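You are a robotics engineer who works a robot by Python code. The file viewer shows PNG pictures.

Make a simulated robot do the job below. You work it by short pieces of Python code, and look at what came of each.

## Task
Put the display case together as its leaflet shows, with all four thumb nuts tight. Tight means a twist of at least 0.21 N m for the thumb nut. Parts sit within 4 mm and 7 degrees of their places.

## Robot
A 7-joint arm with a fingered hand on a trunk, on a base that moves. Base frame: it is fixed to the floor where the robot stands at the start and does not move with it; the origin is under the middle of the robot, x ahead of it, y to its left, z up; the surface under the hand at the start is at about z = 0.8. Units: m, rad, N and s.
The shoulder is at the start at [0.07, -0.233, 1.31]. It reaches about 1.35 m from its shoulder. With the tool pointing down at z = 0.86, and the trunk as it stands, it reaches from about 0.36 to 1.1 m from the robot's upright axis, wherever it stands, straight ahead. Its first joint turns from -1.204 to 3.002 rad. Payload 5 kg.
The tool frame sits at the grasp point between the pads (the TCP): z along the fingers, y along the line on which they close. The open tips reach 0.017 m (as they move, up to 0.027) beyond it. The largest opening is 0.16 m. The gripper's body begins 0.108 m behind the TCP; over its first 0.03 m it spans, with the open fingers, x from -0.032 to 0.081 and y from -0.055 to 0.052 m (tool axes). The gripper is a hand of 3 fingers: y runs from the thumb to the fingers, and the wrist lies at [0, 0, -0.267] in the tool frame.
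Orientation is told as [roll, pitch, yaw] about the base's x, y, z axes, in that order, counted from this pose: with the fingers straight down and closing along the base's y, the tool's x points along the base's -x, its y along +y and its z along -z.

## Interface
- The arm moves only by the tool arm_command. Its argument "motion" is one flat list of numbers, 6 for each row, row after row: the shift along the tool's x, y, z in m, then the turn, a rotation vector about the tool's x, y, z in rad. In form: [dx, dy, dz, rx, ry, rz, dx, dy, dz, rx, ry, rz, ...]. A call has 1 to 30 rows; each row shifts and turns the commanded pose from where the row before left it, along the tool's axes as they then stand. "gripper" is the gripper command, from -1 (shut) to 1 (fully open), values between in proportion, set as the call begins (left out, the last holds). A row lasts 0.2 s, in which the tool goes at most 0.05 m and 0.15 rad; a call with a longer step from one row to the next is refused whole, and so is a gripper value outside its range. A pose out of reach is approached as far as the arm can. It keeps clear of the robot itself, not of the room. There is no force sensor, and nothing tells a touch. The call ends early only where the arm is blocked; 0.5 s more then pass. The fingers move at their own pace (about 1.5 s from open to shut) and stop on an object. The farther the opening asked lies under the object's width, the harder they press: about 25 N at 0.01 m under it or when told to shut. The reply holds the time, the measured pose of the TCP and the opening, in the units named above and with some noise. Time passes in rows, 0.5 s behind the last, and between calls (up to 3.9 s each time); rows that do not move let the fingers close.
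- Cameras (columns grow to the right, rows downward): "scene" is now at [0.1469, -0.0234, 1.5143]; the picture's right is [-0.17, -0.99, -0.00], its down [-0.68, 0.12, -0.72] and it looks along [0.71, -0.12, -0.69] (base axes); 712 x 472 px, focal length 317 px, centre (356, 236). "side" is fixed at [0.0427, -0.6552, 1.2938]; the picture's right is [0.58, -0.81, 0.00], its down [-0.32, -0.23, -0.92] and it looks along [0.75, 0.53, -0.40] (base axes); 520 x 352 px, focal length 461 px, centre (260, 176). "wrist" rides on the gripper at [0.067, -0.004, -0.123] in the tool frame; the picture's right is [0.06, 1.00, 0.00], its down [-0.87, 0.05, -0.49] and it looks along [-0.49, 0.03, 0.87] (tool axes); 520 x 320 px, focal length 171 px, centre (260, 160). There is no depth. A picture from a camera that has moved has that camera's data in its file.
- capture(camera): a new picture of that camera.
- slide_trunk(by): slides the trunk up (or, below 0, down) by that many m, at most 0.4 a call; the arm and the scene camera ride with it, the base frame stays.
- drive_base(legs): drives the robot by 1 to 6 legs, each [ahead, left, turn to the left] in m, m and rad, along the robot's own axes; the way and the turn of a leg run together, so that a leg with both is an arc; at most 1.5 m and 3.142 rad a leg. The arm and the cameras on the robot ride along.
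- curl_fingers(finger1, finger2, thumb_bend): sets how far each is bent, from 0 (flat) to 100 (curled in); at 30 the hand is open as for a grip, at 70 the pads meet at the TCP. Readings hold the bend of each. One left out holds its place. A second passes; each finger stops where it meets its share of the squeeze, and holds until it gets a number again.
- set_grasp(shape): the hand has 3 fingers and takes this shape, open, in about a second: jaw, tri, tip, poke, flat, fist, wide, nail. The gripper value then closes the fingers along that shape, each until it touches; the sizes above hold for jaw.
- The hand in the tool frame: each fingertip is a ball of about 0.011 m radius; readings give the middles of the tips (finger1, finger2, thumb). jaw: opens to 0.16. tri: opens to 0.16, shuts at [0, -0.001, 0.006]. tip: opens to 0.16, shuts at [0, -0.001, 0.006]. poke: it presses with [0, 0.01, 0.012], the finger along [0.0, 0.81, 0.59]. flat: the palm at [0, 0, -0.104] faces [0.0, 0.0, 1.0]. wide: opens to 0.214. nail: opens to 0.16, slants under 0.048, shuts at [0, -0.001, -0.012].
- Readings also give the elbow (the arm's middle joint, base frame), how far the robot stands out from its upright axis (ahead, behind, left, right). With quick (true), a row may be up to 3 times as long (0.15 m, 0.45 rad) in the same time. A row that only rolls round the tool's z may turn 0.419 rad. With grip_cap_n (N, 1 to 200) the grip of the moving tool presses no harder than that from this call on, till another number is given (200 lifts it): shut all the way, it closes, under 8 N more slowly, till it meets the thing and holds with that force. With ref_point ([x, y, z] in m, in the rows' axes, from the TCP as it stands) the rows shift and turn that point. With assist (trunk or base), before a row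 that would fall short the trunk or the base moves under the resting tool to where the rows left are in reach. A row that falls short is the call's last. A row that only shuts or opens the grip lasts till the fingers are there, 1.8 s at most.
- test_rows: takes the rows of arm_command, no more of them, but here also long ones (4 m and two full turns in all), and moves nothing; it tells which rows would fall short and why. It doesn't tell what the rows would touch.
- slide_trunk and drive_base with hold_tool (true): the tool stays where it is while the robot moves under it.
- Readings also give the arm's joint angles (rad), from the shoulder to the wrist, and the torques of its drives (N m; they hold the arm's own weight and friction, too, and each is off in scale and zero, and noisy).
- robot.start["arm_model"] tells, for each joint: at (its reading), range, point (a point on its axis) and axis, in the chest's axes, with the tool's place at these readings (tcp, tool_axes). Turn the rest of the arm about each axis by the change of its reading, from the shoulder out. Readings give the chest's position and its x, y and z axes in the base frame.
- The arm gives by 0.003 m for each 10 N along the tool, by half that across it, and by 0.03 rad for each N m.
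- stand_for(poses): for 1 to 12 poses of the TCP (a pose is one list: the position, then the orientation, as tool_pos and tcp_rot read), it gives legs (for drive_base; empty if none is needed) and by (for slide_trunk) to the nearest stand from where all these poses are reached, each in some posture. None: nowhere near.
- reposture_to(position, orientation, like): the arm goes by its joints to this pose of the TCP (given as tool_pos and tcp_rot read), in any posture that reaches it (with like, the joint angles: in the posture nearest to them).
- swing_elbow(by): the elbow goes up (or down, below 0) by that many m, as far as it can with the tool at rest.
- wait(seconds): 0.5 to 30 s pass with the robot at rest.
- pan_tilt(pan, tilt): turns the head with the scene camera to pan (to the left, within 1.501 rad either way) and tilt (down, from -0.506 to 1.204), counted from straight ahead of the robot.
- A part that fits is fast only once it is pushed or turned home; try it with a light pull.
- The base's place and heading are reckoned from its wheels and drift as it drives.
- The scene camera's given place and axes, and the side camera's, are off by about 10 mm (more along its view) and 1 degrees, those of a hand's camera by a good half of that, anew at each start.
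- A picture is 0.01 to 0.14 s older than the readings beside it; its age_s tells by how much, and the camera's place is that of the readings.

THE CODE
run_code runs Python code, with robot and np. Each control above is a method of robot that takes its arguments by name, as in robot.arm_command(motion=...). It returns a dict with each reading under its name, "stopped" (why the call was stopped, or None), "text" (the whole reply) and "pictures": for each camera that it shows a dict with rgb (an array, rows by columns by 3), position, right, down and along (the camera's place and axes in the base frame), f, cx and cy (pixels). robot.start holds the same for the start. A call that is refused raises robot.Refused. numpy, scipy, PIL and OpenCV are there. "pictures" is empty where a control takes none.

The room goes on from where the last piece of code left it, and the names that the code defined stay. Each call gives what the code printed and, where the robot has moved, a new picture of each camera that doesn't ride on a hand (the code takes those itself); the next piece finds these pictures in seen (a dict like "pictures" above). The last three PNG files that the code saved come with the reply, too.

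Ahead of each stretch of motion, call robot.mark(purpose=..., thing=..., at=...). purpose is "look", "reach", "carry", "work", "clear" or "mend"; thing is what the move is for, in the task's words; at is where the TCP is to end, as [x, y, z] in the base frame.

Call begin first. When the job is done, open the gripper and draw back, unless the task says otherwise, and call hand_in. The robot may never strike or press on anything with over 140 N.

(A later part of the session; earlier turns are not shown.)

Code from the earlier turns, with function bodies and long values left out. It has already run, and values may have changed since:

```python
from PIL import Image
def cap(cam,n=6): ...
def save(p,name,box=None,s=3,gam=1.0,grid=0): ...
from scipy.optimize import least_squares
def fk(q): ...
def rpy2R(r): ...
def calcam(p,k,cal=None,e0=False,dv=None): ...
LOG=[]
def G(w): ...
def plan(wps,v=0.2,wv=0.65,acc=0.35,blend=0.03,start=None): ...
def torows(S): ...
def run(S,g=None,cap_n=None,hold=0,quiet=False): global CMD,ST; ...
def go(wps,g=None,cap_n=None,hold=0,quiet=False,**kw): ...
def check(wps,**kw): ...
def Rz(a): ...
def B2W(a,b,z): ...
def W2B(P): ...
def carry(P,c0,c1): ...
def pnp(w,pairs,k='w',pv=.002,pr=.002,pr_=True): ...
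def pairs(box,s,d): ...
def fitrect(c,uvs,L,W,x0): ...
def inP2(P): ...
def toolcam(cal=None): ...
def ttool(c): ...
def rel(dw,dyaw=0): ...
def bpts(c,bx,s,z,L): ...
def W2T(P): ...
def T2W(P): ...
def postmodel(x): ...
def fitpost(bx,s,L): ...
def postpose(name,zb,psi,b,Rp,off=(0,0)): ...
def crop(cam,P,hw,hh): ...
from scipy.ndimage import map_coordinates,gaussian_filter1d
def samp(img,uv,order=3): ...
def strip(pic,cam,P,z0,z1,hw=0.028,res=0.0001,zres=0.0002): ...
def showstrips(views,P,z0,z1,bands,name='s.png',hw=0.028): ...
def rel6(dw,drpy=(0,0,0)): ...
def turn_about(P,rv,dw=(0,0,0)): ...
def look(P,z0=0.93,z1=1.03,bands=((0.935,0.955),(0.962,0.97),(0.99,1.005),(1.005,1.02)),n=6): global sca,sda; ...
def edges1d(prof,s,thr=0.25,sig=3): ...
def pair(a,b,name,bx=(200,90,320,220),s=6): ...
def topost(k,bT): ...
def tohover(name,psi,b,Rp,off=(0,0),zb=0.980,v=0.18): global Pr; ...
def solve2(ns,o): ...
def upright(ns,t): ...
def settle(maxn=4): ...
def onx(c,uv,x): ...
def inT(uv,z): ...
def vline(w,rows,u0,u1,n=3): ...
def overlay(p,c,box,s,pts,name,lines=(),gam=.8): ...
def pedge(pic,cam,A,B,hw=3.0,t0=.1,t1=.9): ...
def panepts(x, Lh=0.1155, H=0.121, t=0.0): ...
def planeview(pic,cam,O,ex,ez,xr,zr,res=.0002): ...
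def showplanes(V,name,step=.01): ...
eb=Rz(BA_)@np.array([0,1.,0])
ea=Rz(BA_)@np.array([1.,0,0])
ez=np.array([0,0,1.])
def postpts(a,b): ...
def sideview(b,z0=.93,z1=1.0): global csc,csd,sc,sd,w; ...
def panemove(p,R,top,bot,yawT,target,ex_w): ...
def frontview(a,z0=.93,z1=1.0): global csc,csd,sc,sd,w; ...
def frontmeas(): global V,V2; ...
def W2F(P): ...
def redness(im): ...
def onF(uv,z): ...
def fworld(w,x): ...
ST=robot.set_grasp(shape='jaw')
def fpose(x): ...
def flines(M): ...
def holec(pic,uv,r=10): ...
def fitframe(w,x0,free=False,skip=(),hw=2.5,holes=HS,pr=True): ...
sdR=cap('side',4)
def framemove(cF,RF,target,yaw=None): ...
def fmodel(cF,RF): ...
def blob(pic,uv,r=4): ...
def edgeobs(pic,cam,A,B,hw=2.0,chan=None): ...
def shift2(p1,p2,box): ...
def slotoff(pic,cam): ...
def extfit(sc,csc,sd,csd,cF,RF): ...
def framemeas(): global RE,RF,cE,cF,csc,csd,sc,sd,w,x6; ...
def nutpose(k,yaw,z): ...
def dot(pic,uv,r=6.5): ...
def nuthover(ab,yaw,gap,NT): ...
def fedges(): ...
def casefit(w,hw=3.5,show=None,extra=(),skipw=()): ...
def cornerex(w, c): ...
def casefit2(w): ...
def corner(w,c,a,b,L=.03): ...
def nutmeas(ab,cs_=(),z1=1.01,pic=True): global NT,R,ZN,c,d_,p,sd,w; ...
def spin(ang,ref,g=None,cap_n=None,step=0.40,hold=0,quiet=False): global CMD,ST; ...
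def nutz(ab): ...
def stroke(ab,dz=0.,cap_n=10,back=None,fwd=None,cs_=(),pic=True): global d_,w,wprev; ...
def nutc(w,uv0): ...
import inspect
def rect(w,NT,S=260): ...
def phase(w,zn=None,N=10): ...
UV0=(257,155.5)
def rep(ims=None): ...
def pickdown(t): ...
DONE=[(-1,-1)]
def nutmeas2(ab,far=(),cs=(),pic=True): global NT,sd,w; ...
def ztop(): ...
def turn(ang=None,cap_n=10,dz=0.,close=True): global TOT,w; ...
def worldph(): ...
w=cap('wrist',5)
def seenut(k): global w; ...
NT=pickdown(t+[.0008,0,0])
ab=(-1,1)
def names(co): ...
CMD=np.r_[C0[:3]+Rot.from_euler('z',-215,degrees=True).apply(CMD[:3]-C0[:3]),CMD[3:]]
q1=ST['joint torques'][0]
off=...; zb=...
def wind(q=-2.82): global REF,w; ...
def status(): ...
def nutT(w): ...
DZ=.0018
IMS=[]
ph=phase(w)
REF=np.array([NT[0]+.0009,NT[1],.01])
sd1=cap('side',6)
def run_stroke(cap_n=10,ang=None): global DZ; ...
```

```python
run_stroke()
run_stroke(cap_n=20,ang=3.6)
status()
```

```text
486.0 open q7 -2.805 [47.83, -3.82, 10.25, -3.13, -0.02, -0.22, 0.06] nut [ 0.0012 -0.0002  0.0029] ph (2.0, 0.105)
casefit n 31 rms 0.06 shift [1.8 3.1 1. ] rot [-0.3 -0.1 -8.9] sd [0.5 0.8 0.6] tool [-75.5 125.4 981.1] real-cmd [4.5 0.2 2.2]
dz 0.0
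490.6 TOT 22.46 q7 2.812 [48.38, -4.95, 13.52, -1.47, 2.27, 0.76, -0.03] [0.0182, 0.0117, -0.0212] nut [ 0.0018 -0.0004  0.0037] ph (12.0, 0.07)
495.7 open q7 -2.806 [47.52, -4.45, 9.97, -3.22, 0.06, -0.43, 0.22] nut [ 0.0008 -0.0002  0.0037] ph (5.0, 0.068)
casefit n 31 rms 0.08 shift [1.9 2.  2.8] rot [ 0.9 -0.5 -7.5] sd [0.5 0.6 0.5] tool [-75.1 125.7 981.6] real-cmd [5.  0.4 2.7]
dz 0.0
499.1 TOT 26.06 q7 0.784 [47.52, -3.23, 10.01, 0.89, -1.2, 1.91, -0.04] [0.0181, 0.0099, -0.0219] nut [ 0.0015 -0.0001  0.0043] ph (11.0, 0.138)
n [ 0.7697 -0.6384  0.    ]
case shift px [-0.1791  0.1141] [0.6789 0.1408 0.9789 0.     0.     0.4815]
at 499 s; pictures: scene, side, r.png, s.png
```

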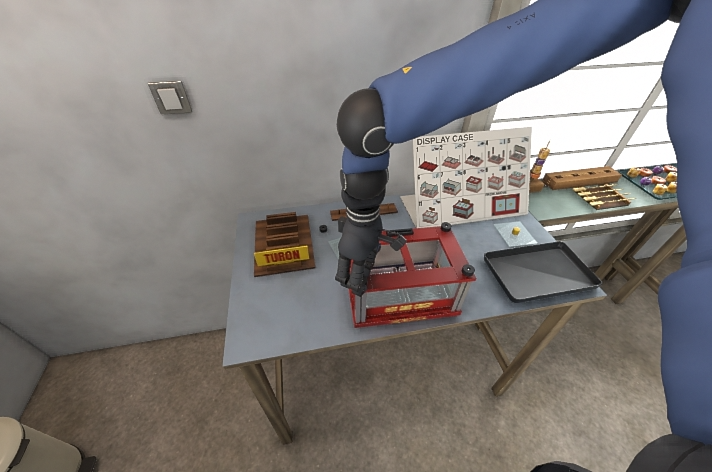

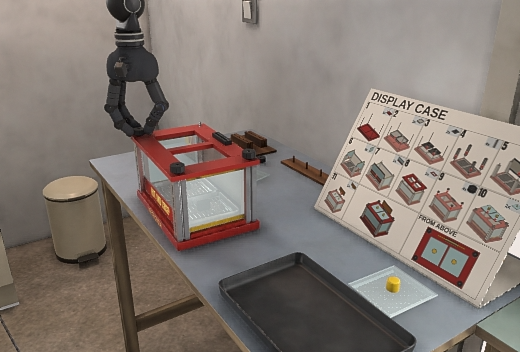

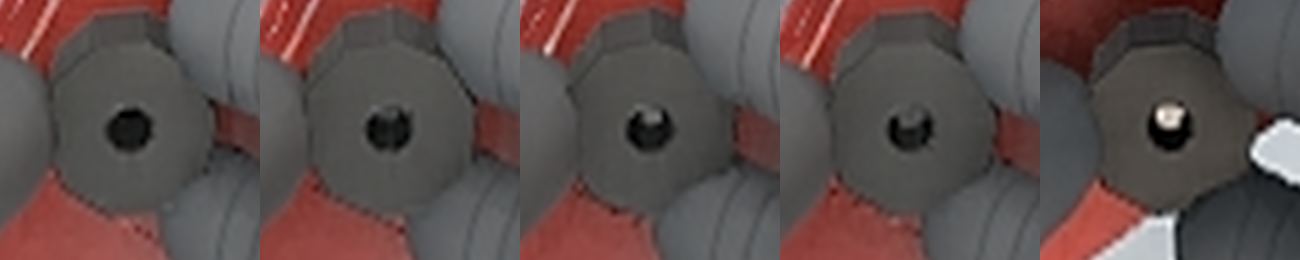

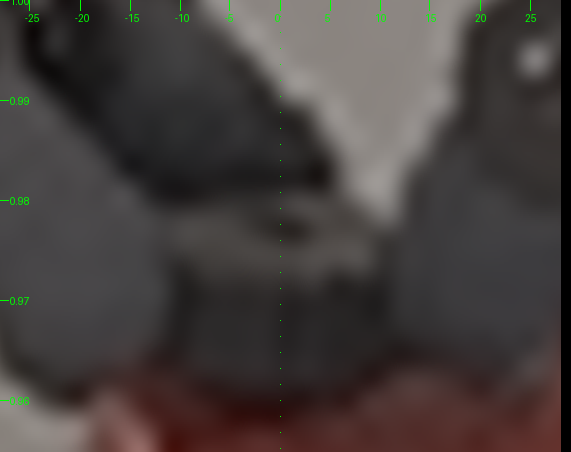

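```python
def force(free):
    q=np.array(ST['joint angles']);p0=fk(q)[0];J=np.array([(fk(q+np.eye(7)[i]*1e-5)[0]-p0)/1e-5 for i in range(7)])
    dt=np.array(ST['joint torques'])-free;wt=1/np.array([1.2,1.,.8,.6,.15,.15,10])
    F=np.linalg.lstsq(J*wt[:,None],dt*wt,rcond=None)[0];A=np.array(ST['chest axes']);return A.T@F
FREE=np.array([47.5,-4.2,10.,-3.3,0,-.22,0]);F=force(FREE);print(F,rpy2R(CMD[3:]).T@F)
```

```text
[-8.7167 -0.7153  6.6523] [ 8.057   3.4024 -6.6523]
at 499 s; pictures: none, as the robot has not moved
```

```python
def relieve(ang):
    global REF
    Ft=(rpy2R(CMD[3:]).T@force(FREE))[:2];dfl=np.clip(Ft/6700,-.0015,.0015);n=nutT(w)[:2]+[.0009,0]
    M=np.eye(2)-np.array([[np.cos(ang),-np.sin(ang)],[np.sin(ang),np.cos(ang)]])
    REF=np.r_[n-dfl+np.linalg.solve(M,-dfl),.01];print('F',Ft.round(1),'REF',REF.round(4))
    turn(ang,close=False);REF=np.r_[n,.01]
relieve(1.0);print(force(FREE))
if ST['joint torques'][6]<.3:
    turn(.6,close=False)
    if ST['joint torques'][6]<.38: turn(2.82-ST['joint angles'][6],close=False)
status()
```

```text
F [8.1 3.4] REF [ 0.001  -0.0019  0.01  ]
500.1 TOT 27.06 q7 1.782 [49.01, -5.19, 13.61, -1.51, 2.18, 0.39, 0.16] [0.0155, 0.0074, -0.02] nut [ 0.001  -0.0001  0.0044] ph (5.0, 0.029)
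[-0.6297  6.5673  4.4578]
500.8 TOT 27.66 q7 2.374 [49.48, -6.49, 14.68, -3.16, 3.42, 0.02, 0.2] [0.015, 0.0074, -0.02] nut [ 0.001  -0.0004  0.0044] ph (8.0, 0.056)
501.6 TOT 28.1 q7 2.817 [49.63, -5.71, 14.31, -4.87, 2.49, -0.7, 0.27] [0.015, 0.0074, -0.019] nut [ 0.0011 -0.0002  0.0044] ph (5.0, 0.068)
n [ 0.7697 -0.6384  0.    ]
case shift px [-0.1641  0.1225] [ 0.6787  0.1385  0.9789  0.      0.     -1.5645]
at 502 s; pictures: scene, side, r.png, s.png
```

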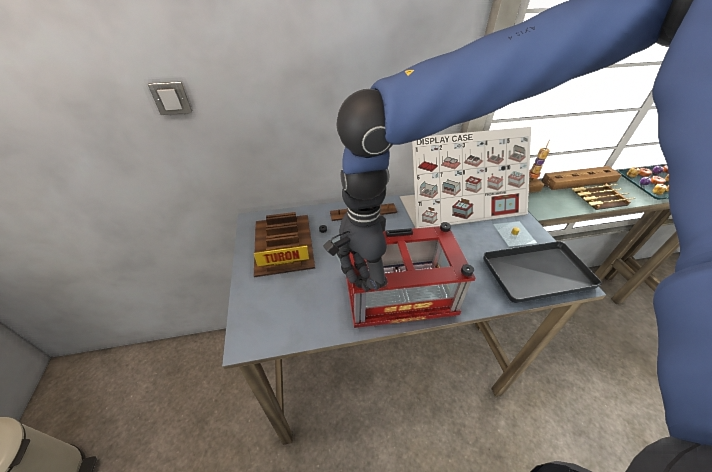

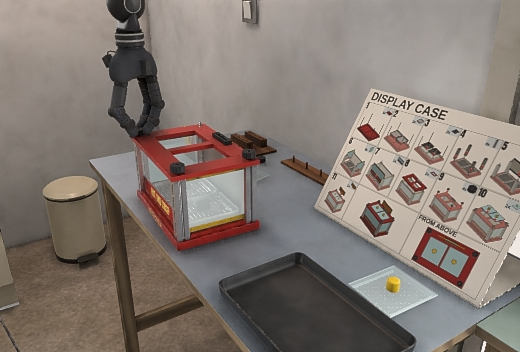

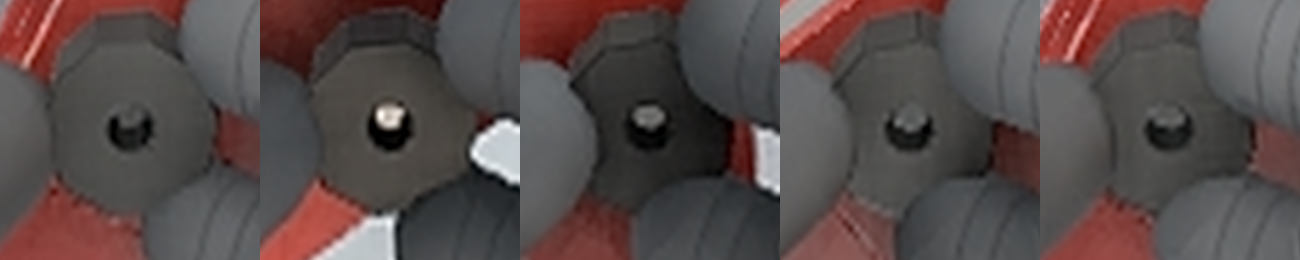

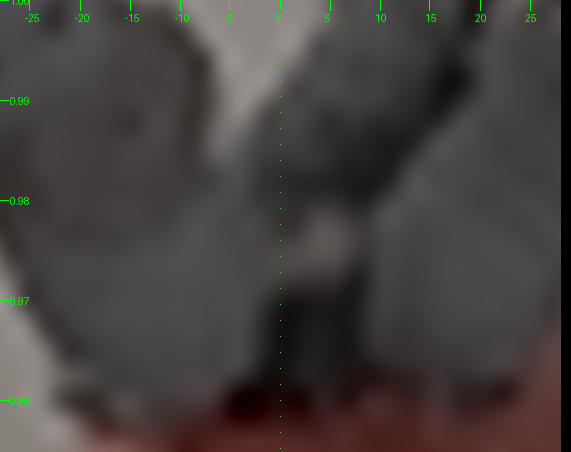

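```python
for c_,r in LOG[-7:]: print(r['t'],r['tool_pos'],r['fingertips'],r['bend'],r['gripper_width'])
w=cap('wrist',6);sd=cap('side',8);save(w,'w.png',(190,100,330,210),6,.6,10);save(sd,'sd.png',(105,90,185,160),11,.6)
c,p,R=casefit(w)
```

```text
486.0 [0.678, 0.1366, 0.9796] [[0.0156, 0.0259, 0.0057], [-0.0154, 0.0257, 0.0055], [-0.0001, -0.0266, 0.0051]] [62.0, 62.0, 63.0] 0.0307
490.6 [0.6792, 0.1341, 0.98] [[0.0145, 0.0182, 0.0062], [-0.0154, 0.0117, 0.0065], [-0.0003, -0.0212, 0.0041]] [66.0, 69.0, 64.0] 0.0165
495.7 [0.6786, 0.1374, 0.9801] [[0.0155, 0.0264, 0.0057], [-0.0149, 0.0254, 0.006], [-0.0005, -0.0284, 0.0045]] [62.0, 62.0, 62.0] 0.0323
499.1 [0.6831, 0.1396, 0.9798] [[0.0149, 0.0181, 0.0049], [-0.0157, 0.0099, 0.0049], [0.0001, -0.0219, 0.0034]] [67.0, 70.0, 65.0] 0.0172
500.1 [0.6812, 0.1374, 0.9792] [[0.0149, 0.0155, 0.0036], [-0.0143, 0.0074, 0.004], [0.0001, -0.02, 0.0036]] [68.0, 71.0, 65.0] 0.0152
500.8 [0.6816, 0.1352, 0.9784] [[0.0154, 0.015, 0.0049], [-0.0143, 0.0074, 0.004], [0.0001, -0.02, 0.0036]] [69.0, 71.0, 65.0] 0.0151
501.6 [0.6796, 0.1357, 0.9792] [[0.0154, 0.015, 0.0049], [-0.0143, 0.0074, 0.004], [-0.0005, -0.019, 0.0043]] [68.0, 71.0, 65.0] 0.015
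casefit n 17 rms 0.1 shift [-0.4 -3.6  0.1] rot [-0.2  1.8 -3. ] sd [0.8 0.6 1.9] tool [-73.1 121.1 978.7] real-cmd [ 2.7 -4.9 -0.2]
at 502 s; pictures: w.png, sd.png
```

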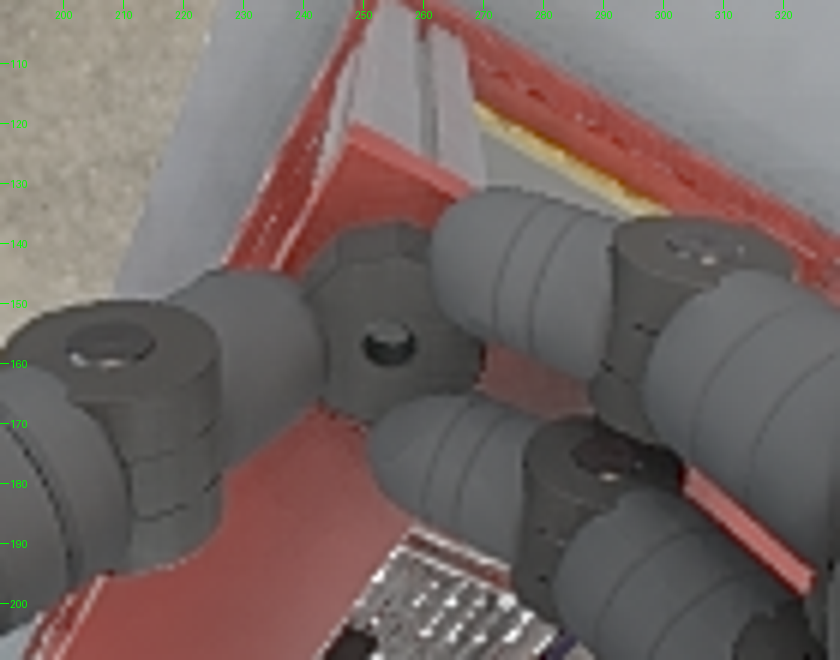

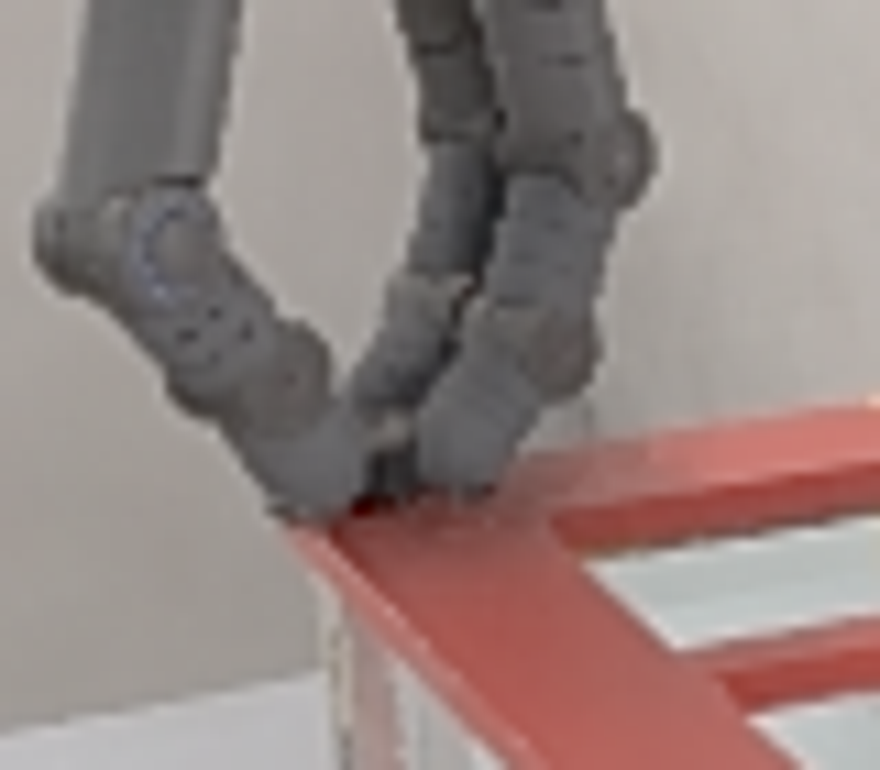

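```python
def wind2(q=-2.82,want=(.0007,.0022),loaded=True):
    """wind back and, on the way, bring the nut to its best place in the hand"""
    global REF
    Ft=(rpy2R(CMD[3:]).T@force(FREE))[:2];n=nutT(w)[:2]+[.0009,0]-np.clip(Ft/6700,-.0015,.0015)
    a=q-ST['joint angles'][6];Rm=np.array([[np.cos(a),np.sin(a)],[-np.sin(a),np.cos(a)]])
    ref=np.linalg.solve(np.eye(2)-Rm,np.array(want)-Rm@n);d=ref-n
    if np.linalg.norm(d)>.0025: ref=n+d*.0025/np.linalg.norm(d)
    print('F',Ft.round(1),'n',n.round(4),'ref',ref.round(4));REF=np.r_[ref,.01];return wind(q)
print('world',worldph())
n=wind2(1.1);print('world',worldph());c,p,R=casefit(w)
```

```text
world 22.4
F [6. 4.] n [ 0.0011 -0.0008] ref [-0.0004  0.0006]
504.3 open q7 1.094 [49.52, -3.43, 11.05, -2.78, -0.1, -0.09, 0.03] nut [-0.0012  0.0015  0.0044] ph (29.0, 0.136)
world 19.8
casefit n 16 rms 0.14 shift [-0.7 -0.3 -0.2] rot [ 0.1 -2.5 -5.3] sd [0.7 0.6 0.5] tool [-75.2 122.5 980. ] real-cmd [ 1.1 -1.8  1.1]
at 504 s; pictures: scene, side
```

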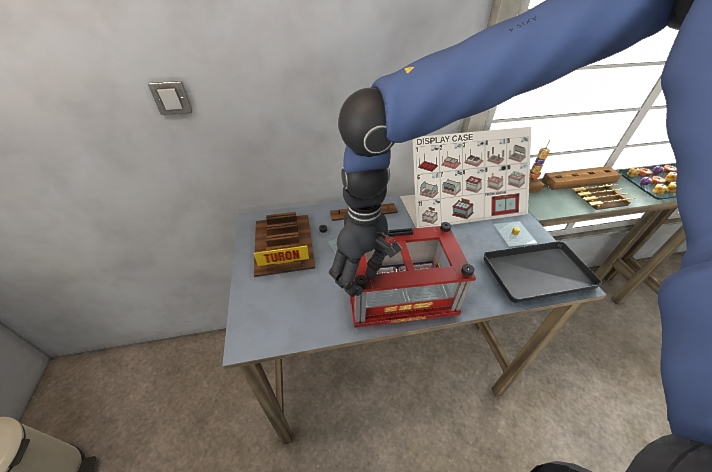

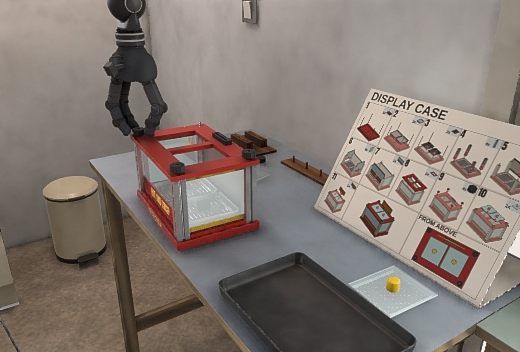

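```python
REF=np.array([0.,.0015,.01])
run(np.array([CMD,rel6((0,0,.0007))]),g=-1,cap_n=19,hold=3,quiet=True);w=cap('wrist',5);print(ST['t'],ST['fingertips'],ST['joint torques'],'world',worldph())
for i in range(4):
    turn(.4,close=False);print('world',worldph(),force(FREE).round(1))
    if ST['joint torques'][6]>(.42 if i==0 else .35): break
status()
```

```text
506.4 [[0.0145, 0.018, 0.0061], [-0.0152, 0.0171, 0.006], [0.0005, -0.0204, 0.004]] [49.67, -4.69, 11.6, -3.45, 0.28, -0.69, 0.0] world 21.1
507.1 TOT 28.5 q7 1.503 [50.31, -4.42, 12.0, -4.74, 0.31, -0.94, 0.19] [0.016, 0.0177, -0.0205] nut [-0.0019  0.0016  0.0051] ph (15.0, 0.089)
world 29.0 [2.7 0.1 3.5]
Traceback (most recent call last):
  File "code197", line 15, in turn
    TOT+=ang;w=cap('wrist',5);ph=phase(w)
                                 ~~~~~^^^
  File "code184", line 3, in phase
    uv=nutc(w,UV0);NT=inT(uv,ZN if zn is None else zn)
  File "code176", line 13, in nutc
    P=np.array(P);o=least_squares(lambda x:np.hypot(P[:,0]-x[0],(P[:,1]-x[1])/.87)-4.0,uv,loss='soft_l1',f_scale=.2);uv=o.x
                    ~~~~~~~~~~~~~^^^^^^^^^^^^^^^^^^^^^^^^^^^^^^^^^^^^^^^^^^^^^^^^^^^^^^^^^^^^^^^^^^^^^^^^^^^^^^^^^^^
  File "code176", line 13, in <lambda>
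    P=np.array(P);o=least_squares(lambda x:np.hypot(P[:,0]-x[0],(P[:,1]-x[1])/.87)-4.0,uv,loss='soft_l1',f_scale=.2);uv=o.x
                                                    ~^^^^^
IndexError: too many indices for array: array is 1-dimensional, but 2 were indexed
at 508 s; pictures: scene, side, r.png
```

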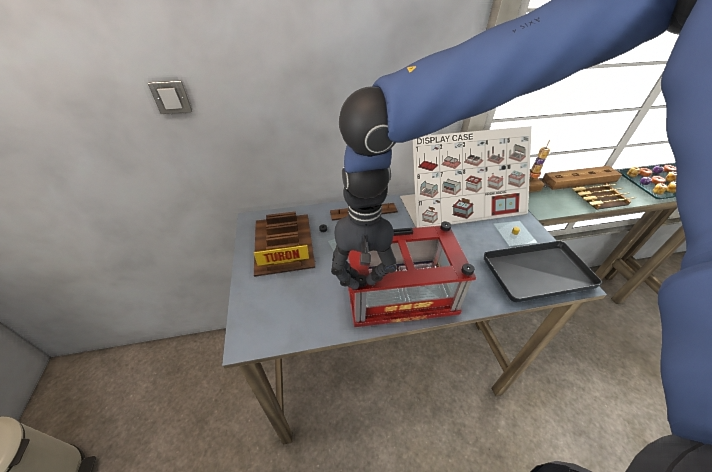

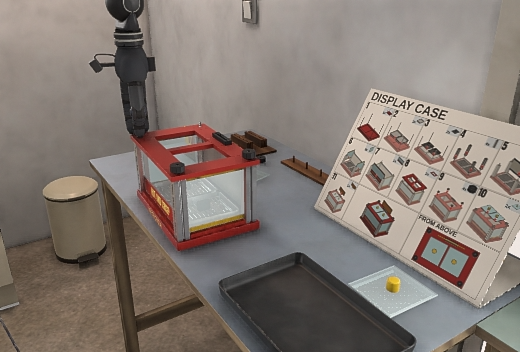

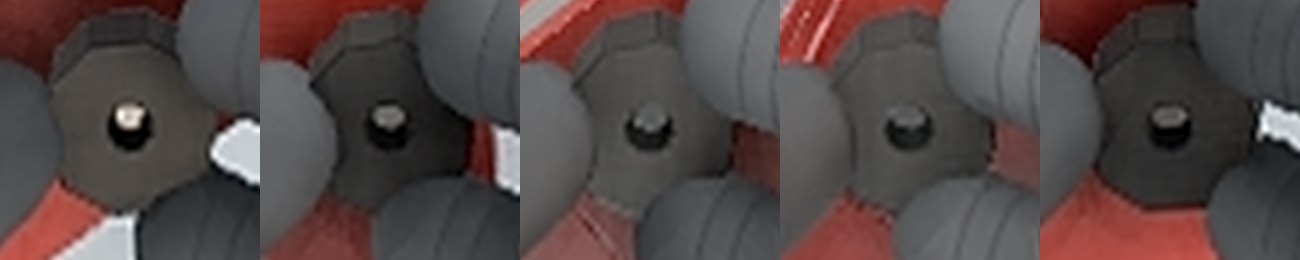

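```python
print(ST['t'],ST['joint angles'][6],ST['joint torques'],ST['fingertips'])
def nutc(w,uv0):
    """nut centre from the lower rim of its hole"""
    g=w['rgb'].mean(-1);sm=gaussian_filter1d(gaussian_filter1d(g,1.,0),1.5,1)[152:167,250:265];iy,ix=np.unravel_index(sm.argmin(),sm.shape)
    uv=np.array([250+ix+.5,152+iy+.5-1.5]);th=np.linspace(0,2*np.pi,48,endpoint=False);rr=np.arange(1.5,6.5,.05)
    for it in range(3):
        a=samp(w['rgb'],uv+rr[None,:,None]*np.stack([np.cos(th),.87*np.sin(th)],-1)[:,None,:],1).mean(-1);top=np.median(a[:,-12:]);P=[];lv=.5*(top+a.min())
        for k in range(48):
            if a[k].min()>lv: continue
            i=np.where(a[k]<lv)[0].max()
            if i<len(rr)-2: P.append(uv+rr[i]*np.array([np.cos(th[k]),.87*np.sin(th[k])]))
        if len(P)<6: break
        P=np.array(P);uv=least_squares(lambda x:np.hypot(P[:,0]-x[0],(P[:,1]-x[1])/.87)-3.9,uv,loss='soft_l1',f_scale=.2).x
    return uv
w=cap('wrist',6);print(nutc(w,UV0),phase(w),'world',worldph(),force(FREE));save(w,'w.png',(215,115,305,195),8,.55)
```

```text
507.7 1.895 [51.22, -2.71, 12.14, -4.74, -0.18, -1.28, 0.21] [[0.0154, 0.016, 0.0056], [-0.015, 0.0177, 0.0057], [0.0003, -0.0205, 0.0042]]
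[257.3746 160.0941] (11.0, 0.073, array([-0.0008,  0.0018,  0.004 ]), 0.014) world 11.5 [ 3.2085 -1.5766  4.657 ]
at 508 s; pictures: w.png
```

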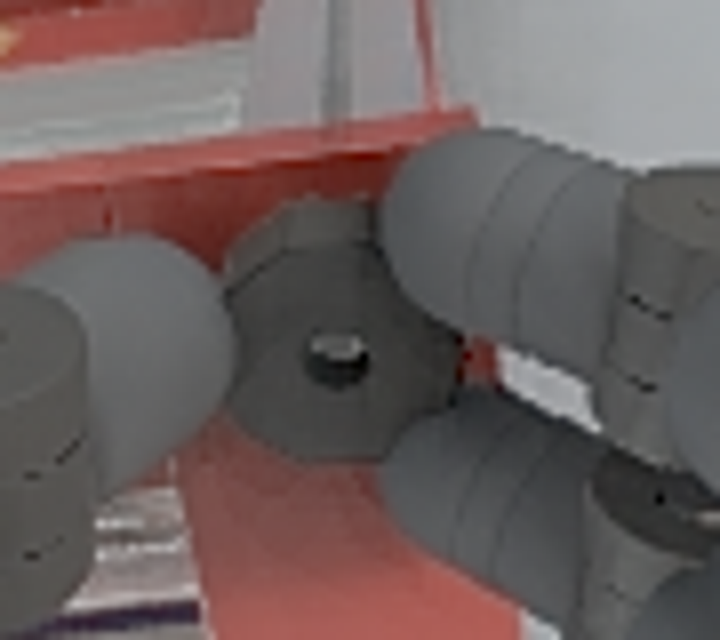

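```python
for i in range(2):
    turn(.42,close=False);print('world',worldph(),force(FREE).round(1))
    if ST['joint torques'][6]>.4: break
status()
```

```text
508.5 TOT 29.32 q7 2.309 [51.62, -2.36, 11.66, -5.37, -0.53, -1.48, 0.51] [0.016, 0.0177, -0.0205] nut [-0.0011  0.0017  0.0051] ph (8.0, 0.109)
world 32.3 [ 3.7 -2.8  4.5]
n [ 0.7697 -0.6384  0.    ]
case shift px [-0.1745  0.1154] [ 0.6774  0.1383  0.9796  0.      0.     -1.0675]
at 509 s; pictures: scene, side, r.png, s.png
```

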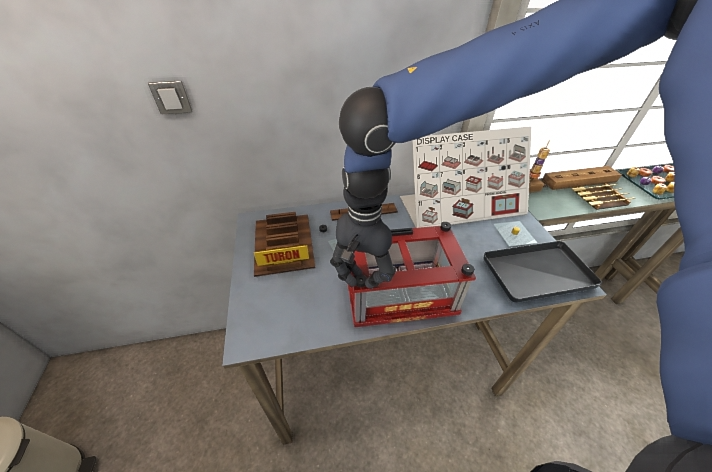

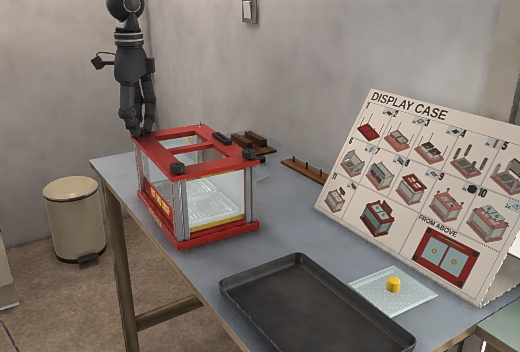

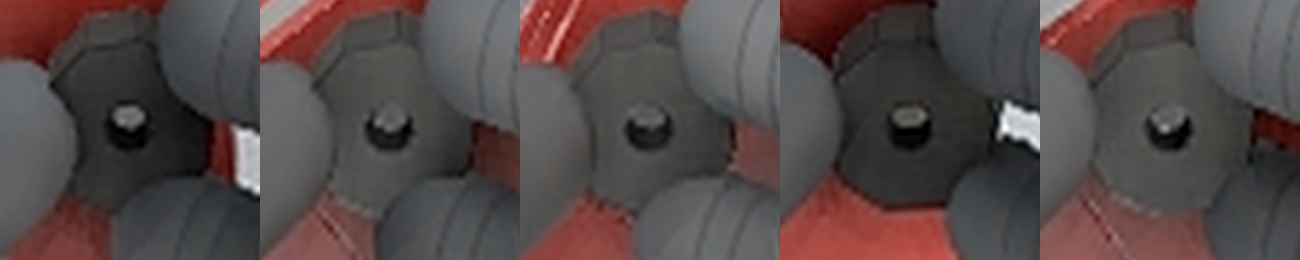

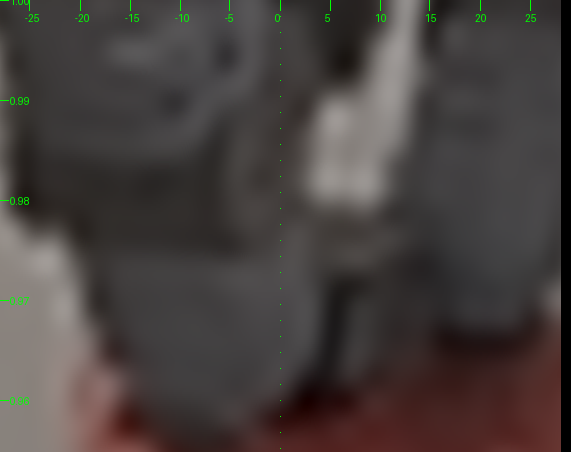

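```python
DONE.append((-1,1))
robot.mark(purpose='clear',thing='front left thumb nut',at=[float(CMD[0]),float(CMD[1]),1.01])
run(np.array([CMD]),g=G(.034),hold=1,quiet=True);w=cap('wrist',5);print('world',worldph(),np.degrees(CMD[5]))
H=nutpose('n1',np.radians(60),.835)-[.0005,-.0005,0,0,0,0]
via=T2W(np.array([.88,.42,1.01]))
wps=[rel((0,0,.038)),(*via,np.radians(45)),np.r_[H[:2],.90,H[3:]],H]
check(wps)
robot.mark(purpose='reach',thing='fourth thumb nut',at=[float(x) for x in np.r_[H[:2],.819]])
go(wps,v=[.12,.22,.2,.12],wv=.7,blend=[.02,.07,.04,0])
t=seenut('n1')
```

```text
world 30.0 -61.16565725305684
26 rows; every row is in reach
t 514.8 pos [1.0397 0.0459 0.836 ] rpy [ 1.2 -0.1 59.8] err mm [2.2 0.8 1. ] mrad [ 1. -1. -4.] w 0.0346 stop None
   q [ 1.75  0.18 -2.22  1.2  -1.04  0.39 -0.39] tq [70.17, 0.99, 10.07, -5.98, 0.01, -0.3, 0.04] chest z 1.3064
[259.0528 148.7009] [258.3548 151.8876] 3.567427872720032 [1.0393 0.0485 0.8154] [-0.0021  0.0026  0.0215]
at 515 s; pictures: scene, side, w.png
```

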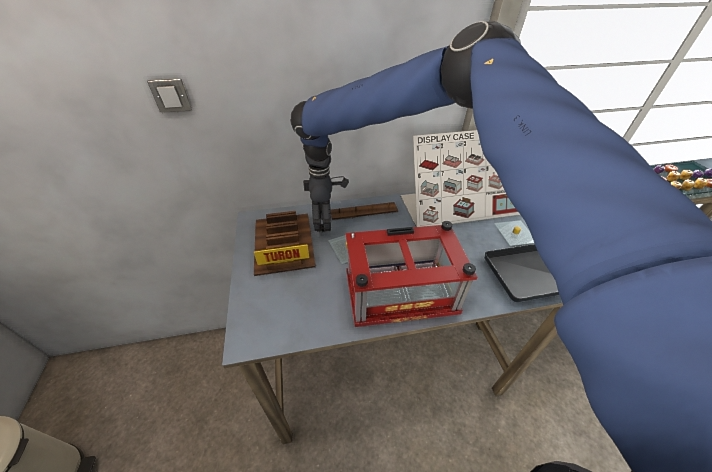

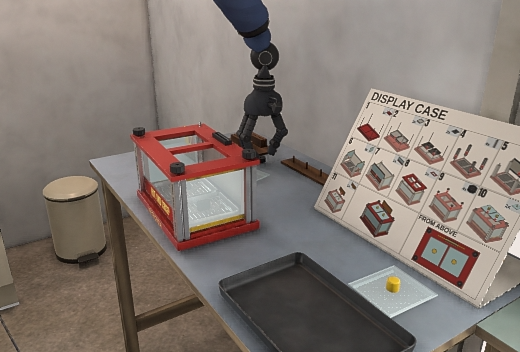

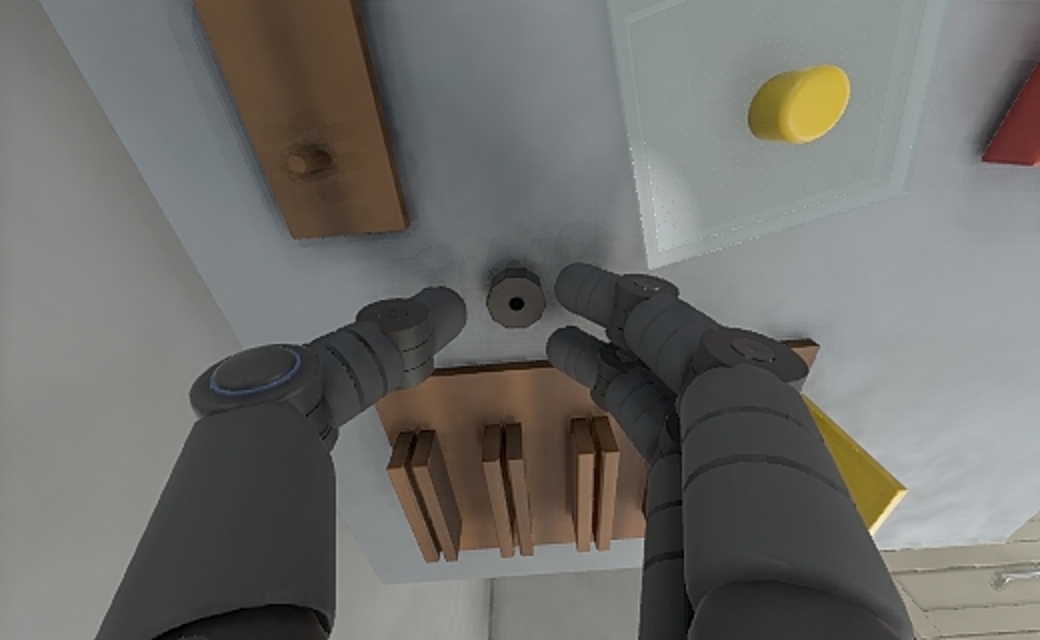

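```python
wL2=w
NT=pickdown(np.array([-.0014+.0003,.0026+.0008,.0202]))
ab=(1,1);Hh=nuthover(ab,np.radians(216),.004,NT)-[.003,-.0015,.001,0,0,0]
via=T2W(np.array([.86,.41,1.0]))
wps=[rel((0,0,.05),np.radians(8)),np.r_[via,0,0,np.radians(130)],np.r_[Hh[:2],1.02,0,0,np.radians(210)],Hh]
check(wps)
S=plan(wps,v=[.14,.24,.24,.1],wv=.73,blend=[.025,.05,.012,0],acc=.5);rw=torows(S);print(len(rw),np.linalg.norm(rw[:,3:],axis=1).max(),np.array([W2T(s[:3]) for s in S]).round(3)[::2])
```

```text
nut in tool [-0.0016  0.0021  0.0044] CMD [1.0368 0.0462 0.8186 0.02   0.     1.0472] [69.46, 0.59, 9.6, -4.9, -0.03, 0.06, 0.03]
t 517.5 pos [1.039  0.0457 0.8185] rpy [ 1.1 -0.1 59.8] err mm [ 2.2 -0.5 -0.1] mrad [-1. -1. -4.] w 0.0171 stop None
   q [ 1.69  0.19 -2.17  1.17 -1.08  0.34 -0.42] tq [68.99, 0.41, 9.9, -5.08, -0.27, -0.02, 0.11] chest z 1.3134
NT [-0.0016  0.0023  0.004 ] 3.9003185867038854 [[0.0154, 0.0172, 0.0056], [-0.0152, 0.0191, 0.0064], [-0.0003, -0.0191, 0.0051]]
28 rows; every row is in reach
22 0.14298110970607872 [[0.945 0.43  0.819]
 [0.944 0.429 0.856]
 [0.927 0.425 0.897]
 [0.904 0.42  0.931]
 [0.882 0.415 0.966]
 [0.859 0.41  0.996]
 [0.831 0.403 1.004]
 [0.803 0.395 1.008]
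 [0.776 0.388 1.012]
 [0.748 0.381 1.016]
 [0.724 0.375 1.017]
 [0.724 0.375 0.996]]
at 518 s; pictures: scene, side, w.png
```

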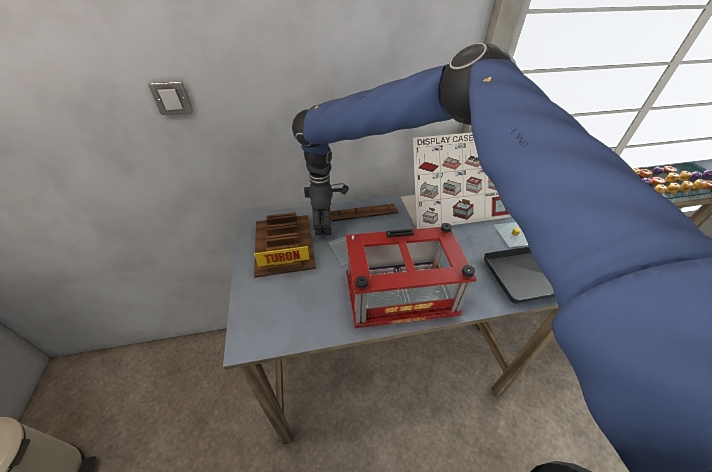

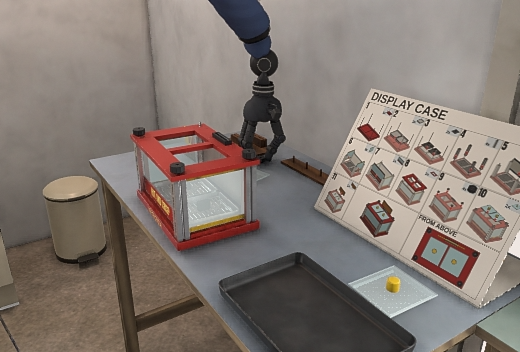

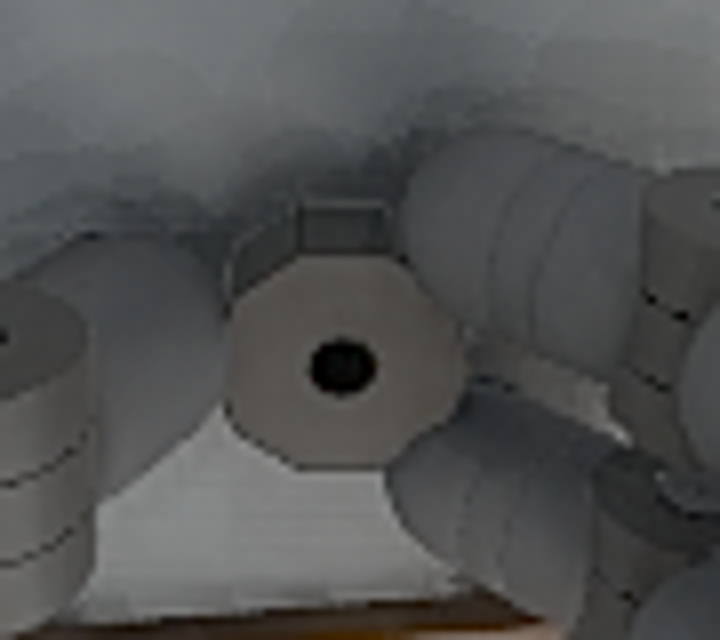

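```python
robot.mark(purpose='carry',thing='fourth thumb nut',at=[float(x) for x in np.r_[Hh[:2],.982]])
run(S)
off,zb=nutmeas2(ab,[]);save(w,'w2.png',None,2,.7)
```

```text
t 522.4 pos [0.8139 0.0785 0.9972] rpy [  -0.3    0.  -143.9] err mm [2.5 0.7 1.7] mrad [-6.  0.  1.] w 0.017 stop None
   q [ 2.14  0.44 -2.27  1.96 -0.99  0.31 -2.74] tq [54.28, -3.64, 11.56, -5.58, 0.05, -0.28, 0.0] chest z 1.3107
casefit n 29 rms 0.09 shift [ 2.4 -2.1  0.3] rot [ 3.7 -4.3 -1.2] sd [1.  0.5 1.2] tool [ 74.2 126.1 997.5] real-cmd [ 5.2 -2.8  2. ]
NT [-0.0017  0.002   0.004 ] r 3.58 nut bottom z 0.9775 offset mm [ 0.4 -0.1]
n [-0.5461 -0.8377  0.    ]
n [ 0.678 -0.735  0.   ]
at 522 s; pictures: scene, side, s.png, w.png, w2.png
```

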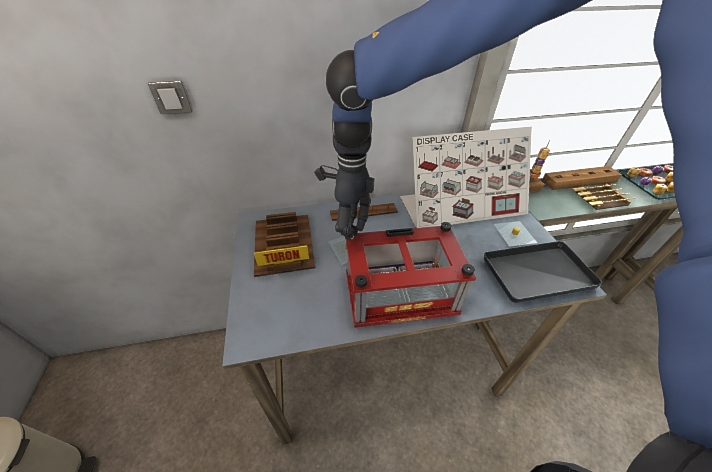

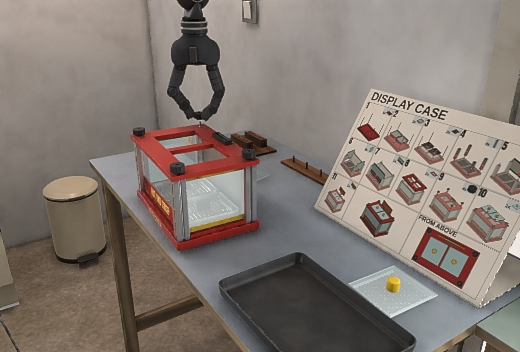

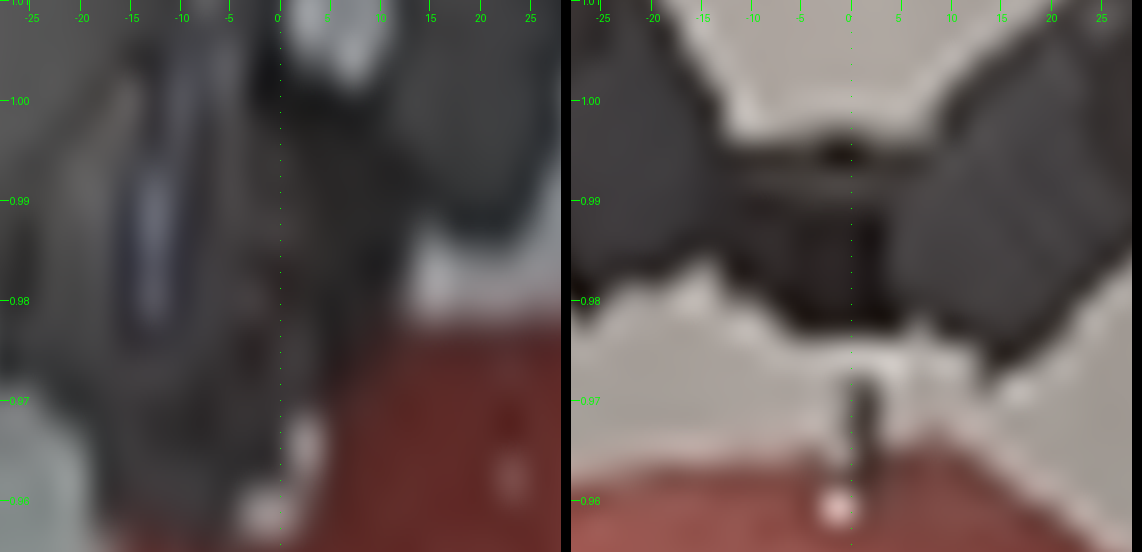

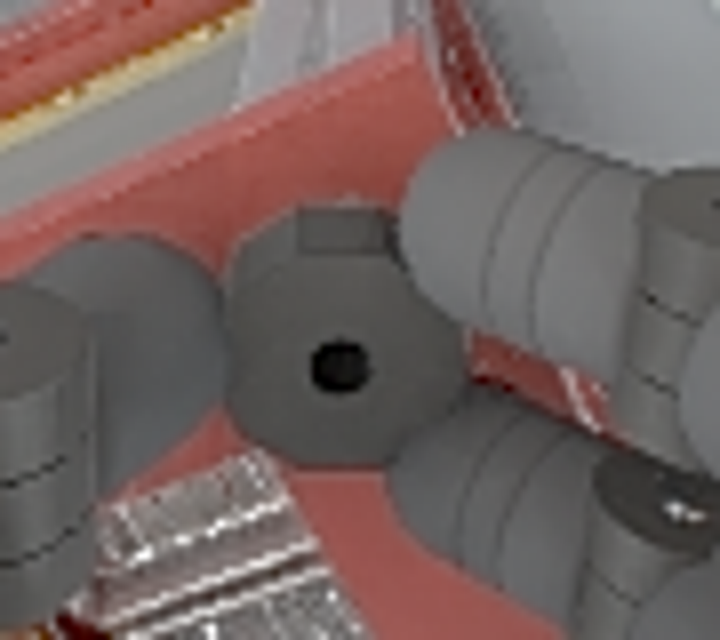

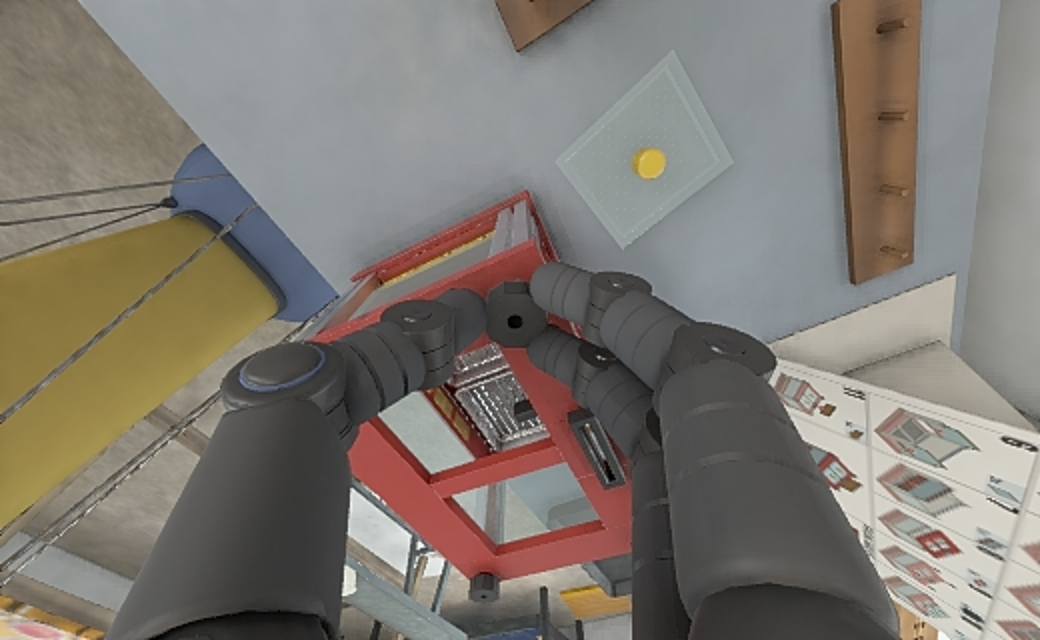

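```python
wL3=w;q1=ST['joint torques'][0]
go([rel(-eb*.0004+ez*(.9735-zb))],v=.025)
off,zb=nutmeas2(ab,[(-1,-1)],pic=True);FREE=np.array(ST['joint torques']);FREE[6]=0
b_=(rpy2R(CMD[3:])@[.0009,0,0]);e_=ea*off[0]+eb*off[1]+b_;print(e_)
if np.linalg.norm(e_)<.0016:
    go([rel(-e_*.4+ez*(.9685-zb))],v=.015)
    off,zb=nutmeas2(ab,[],pic=True);print(force(FREE))
```

```text
t 523.0 pos [0.8131 0.0753 0.9926] rpy [  -0.3    0.  -144. ] err mm [ 1.8 -2.1  1.1] mrad [-6.  0. -1.] w 0.017 stop None
   q [ 2.13  0.44 -2.27  1.96 -0.98  0.3  -2.74] tq [55.94, -2.85, 11.04, -5.28, 0.16, -0.18, 0.04] chest z 1.3107
casefit n 30 rms 0.15 shift [-0.6 -2.5 -3.1] rot [-4.5 -2.   0.7] sd [0.9 0.5 1.5] tool [ 73.4 122.5 989.8] real-cmd [ 3.1 -5.3 -1.7]
far nut [241.6 301.2] [241.2 301.5] 0.8
casefit n 31 rms 0.15 shift [-1.3 -2.1 -2.9] rot [-3.6 -0.3 -1.4] sd [0.7 0.5 1.4] tool [ 72.9 122.5 989.9] real-cmd [ 2.7 -5.  -1.6]
NT [-0.0017  0.002   0.004 ] r 3.59 nut bottom z 0.9699 offset mm [-0.9 -3.8]
n [-0.5461 -0.8377  0.    ]
n [ 0.678 -0.735  0.   ]
[-0.0017 -0.0025  0.    ]
at 523 s; pictures: scene, side, s.png, w.png
```

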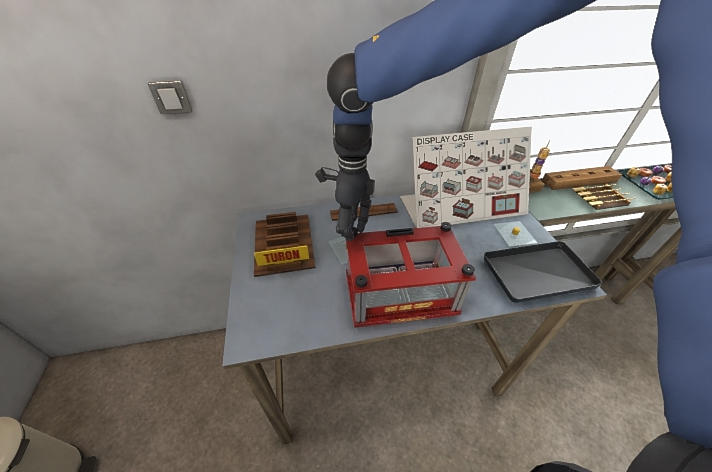

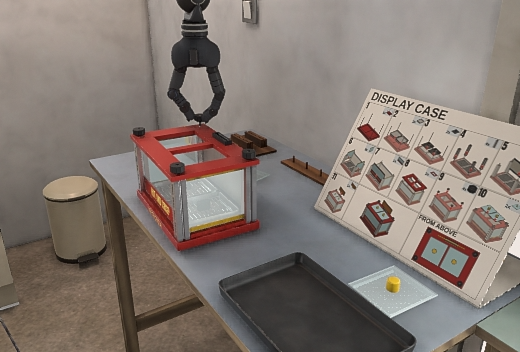

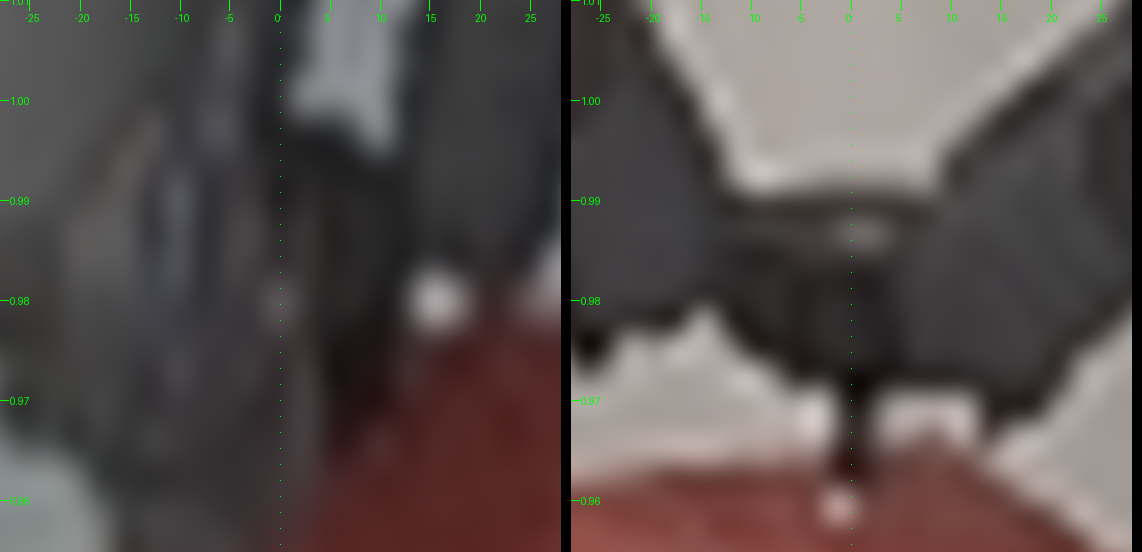

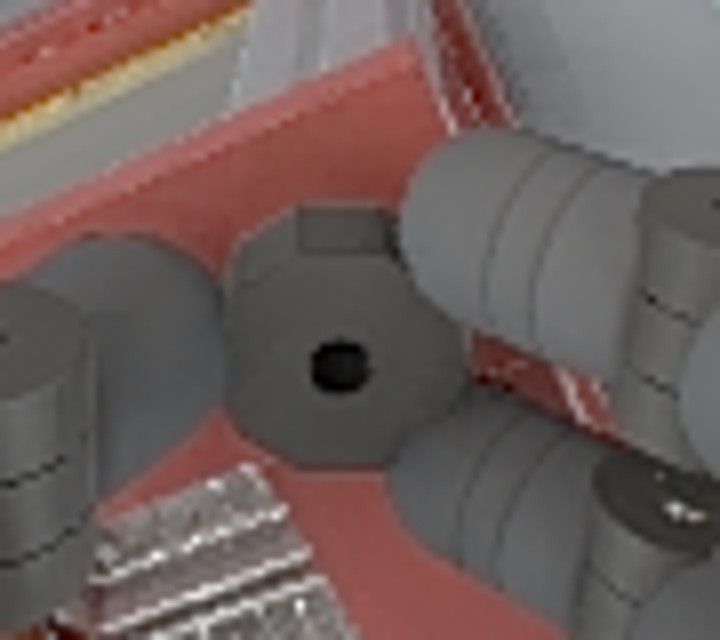

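```python
src=inspect.getsource(casefit).replace("return np.r_[r,d[:3]/.003,d[3:]/.003]","if ZPRI is not None: r.append((ttool(c)[0][2]-ZPRI)/.0001)\n            return np.r_[r,d[:3]/.003,d[3:]/.003]")
ZPRI=None;exec(src)
for ZPRI in(.9925,.9935):
    off,zb=nutmeas2(ab,[(-1,-1)],pic=False)
ZPRI=.9975;c,p,R=casefit(wL3)
ZPRI=.993;c,p,R=casefit(w,show='w2.png')
```

```text
casefit n 30 rms 0.19 shift [ 0.  -1.1  0.1] rot [2.  0.4 1.4] sd [0.7 0.5 0.3] tool [ 74.  124.6 992.5] real-cmd [ 4.6 -3.6  1. ]
far nut [241.8 301.2] [241.2 301.5] 0.81
casefit n 30 rms 0.15 shift [-0.2 -1.1  0.1] rot [2.3 0.9 0.5] sd [0.7 0.5 0.3] tool [ 73.8 124.5 992.5] real-cmd [ 4.4 -3.6  1. ]
NT [-0.0017  0.002   0.004 ] r 3.6 nut bottom z 0.9725 offset mm [ 0.2 -1.7]
casefit n 30 rms 0.2 shift [ 0.2 -0.7  1.3] rot [4.5 1.1 1.6] sd [0.8 0.5 0.3] tool [ 74.2 125.3 993.5] real-cmd [ 5.1 -3.1  2. ]
far nut [241.9 301.3] [241.2 301.5] 0.79
casefit n 30 rms 0.22 shift [ 0.  -0.5  1.3] rot [4.7 1.7 0.6] sd [0.8 0.5 0.3] tool [ 74.  125.3 993.5] real-cmd [ 5. -3.  2.]
NT [-0.0017  0.002   0.004 ] r 3.59 nut bottom z 0.9734 offset mm [ 0.4 -0.9]
casefit n 29 rms 0.05 shift [ 2.4 -2.2  0.3] rot [ 3.7 -4.4 -1.1] sd [0.9 0.5 0.2] tool [ 74.2 126.  997.5] real-cmd [ 5.4 -2.4  6. ]
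casefit n 30 rms 0.19 shift [ 0.2 -0.9  0.7] rot [3.1 0.7 1.5] sd [0.7 0.5 0.3] tool [ 74.1 125.  993. ] real-cmd [ 4.9 -3.3  1.5]
at 523 s; pictures: w2.png
```

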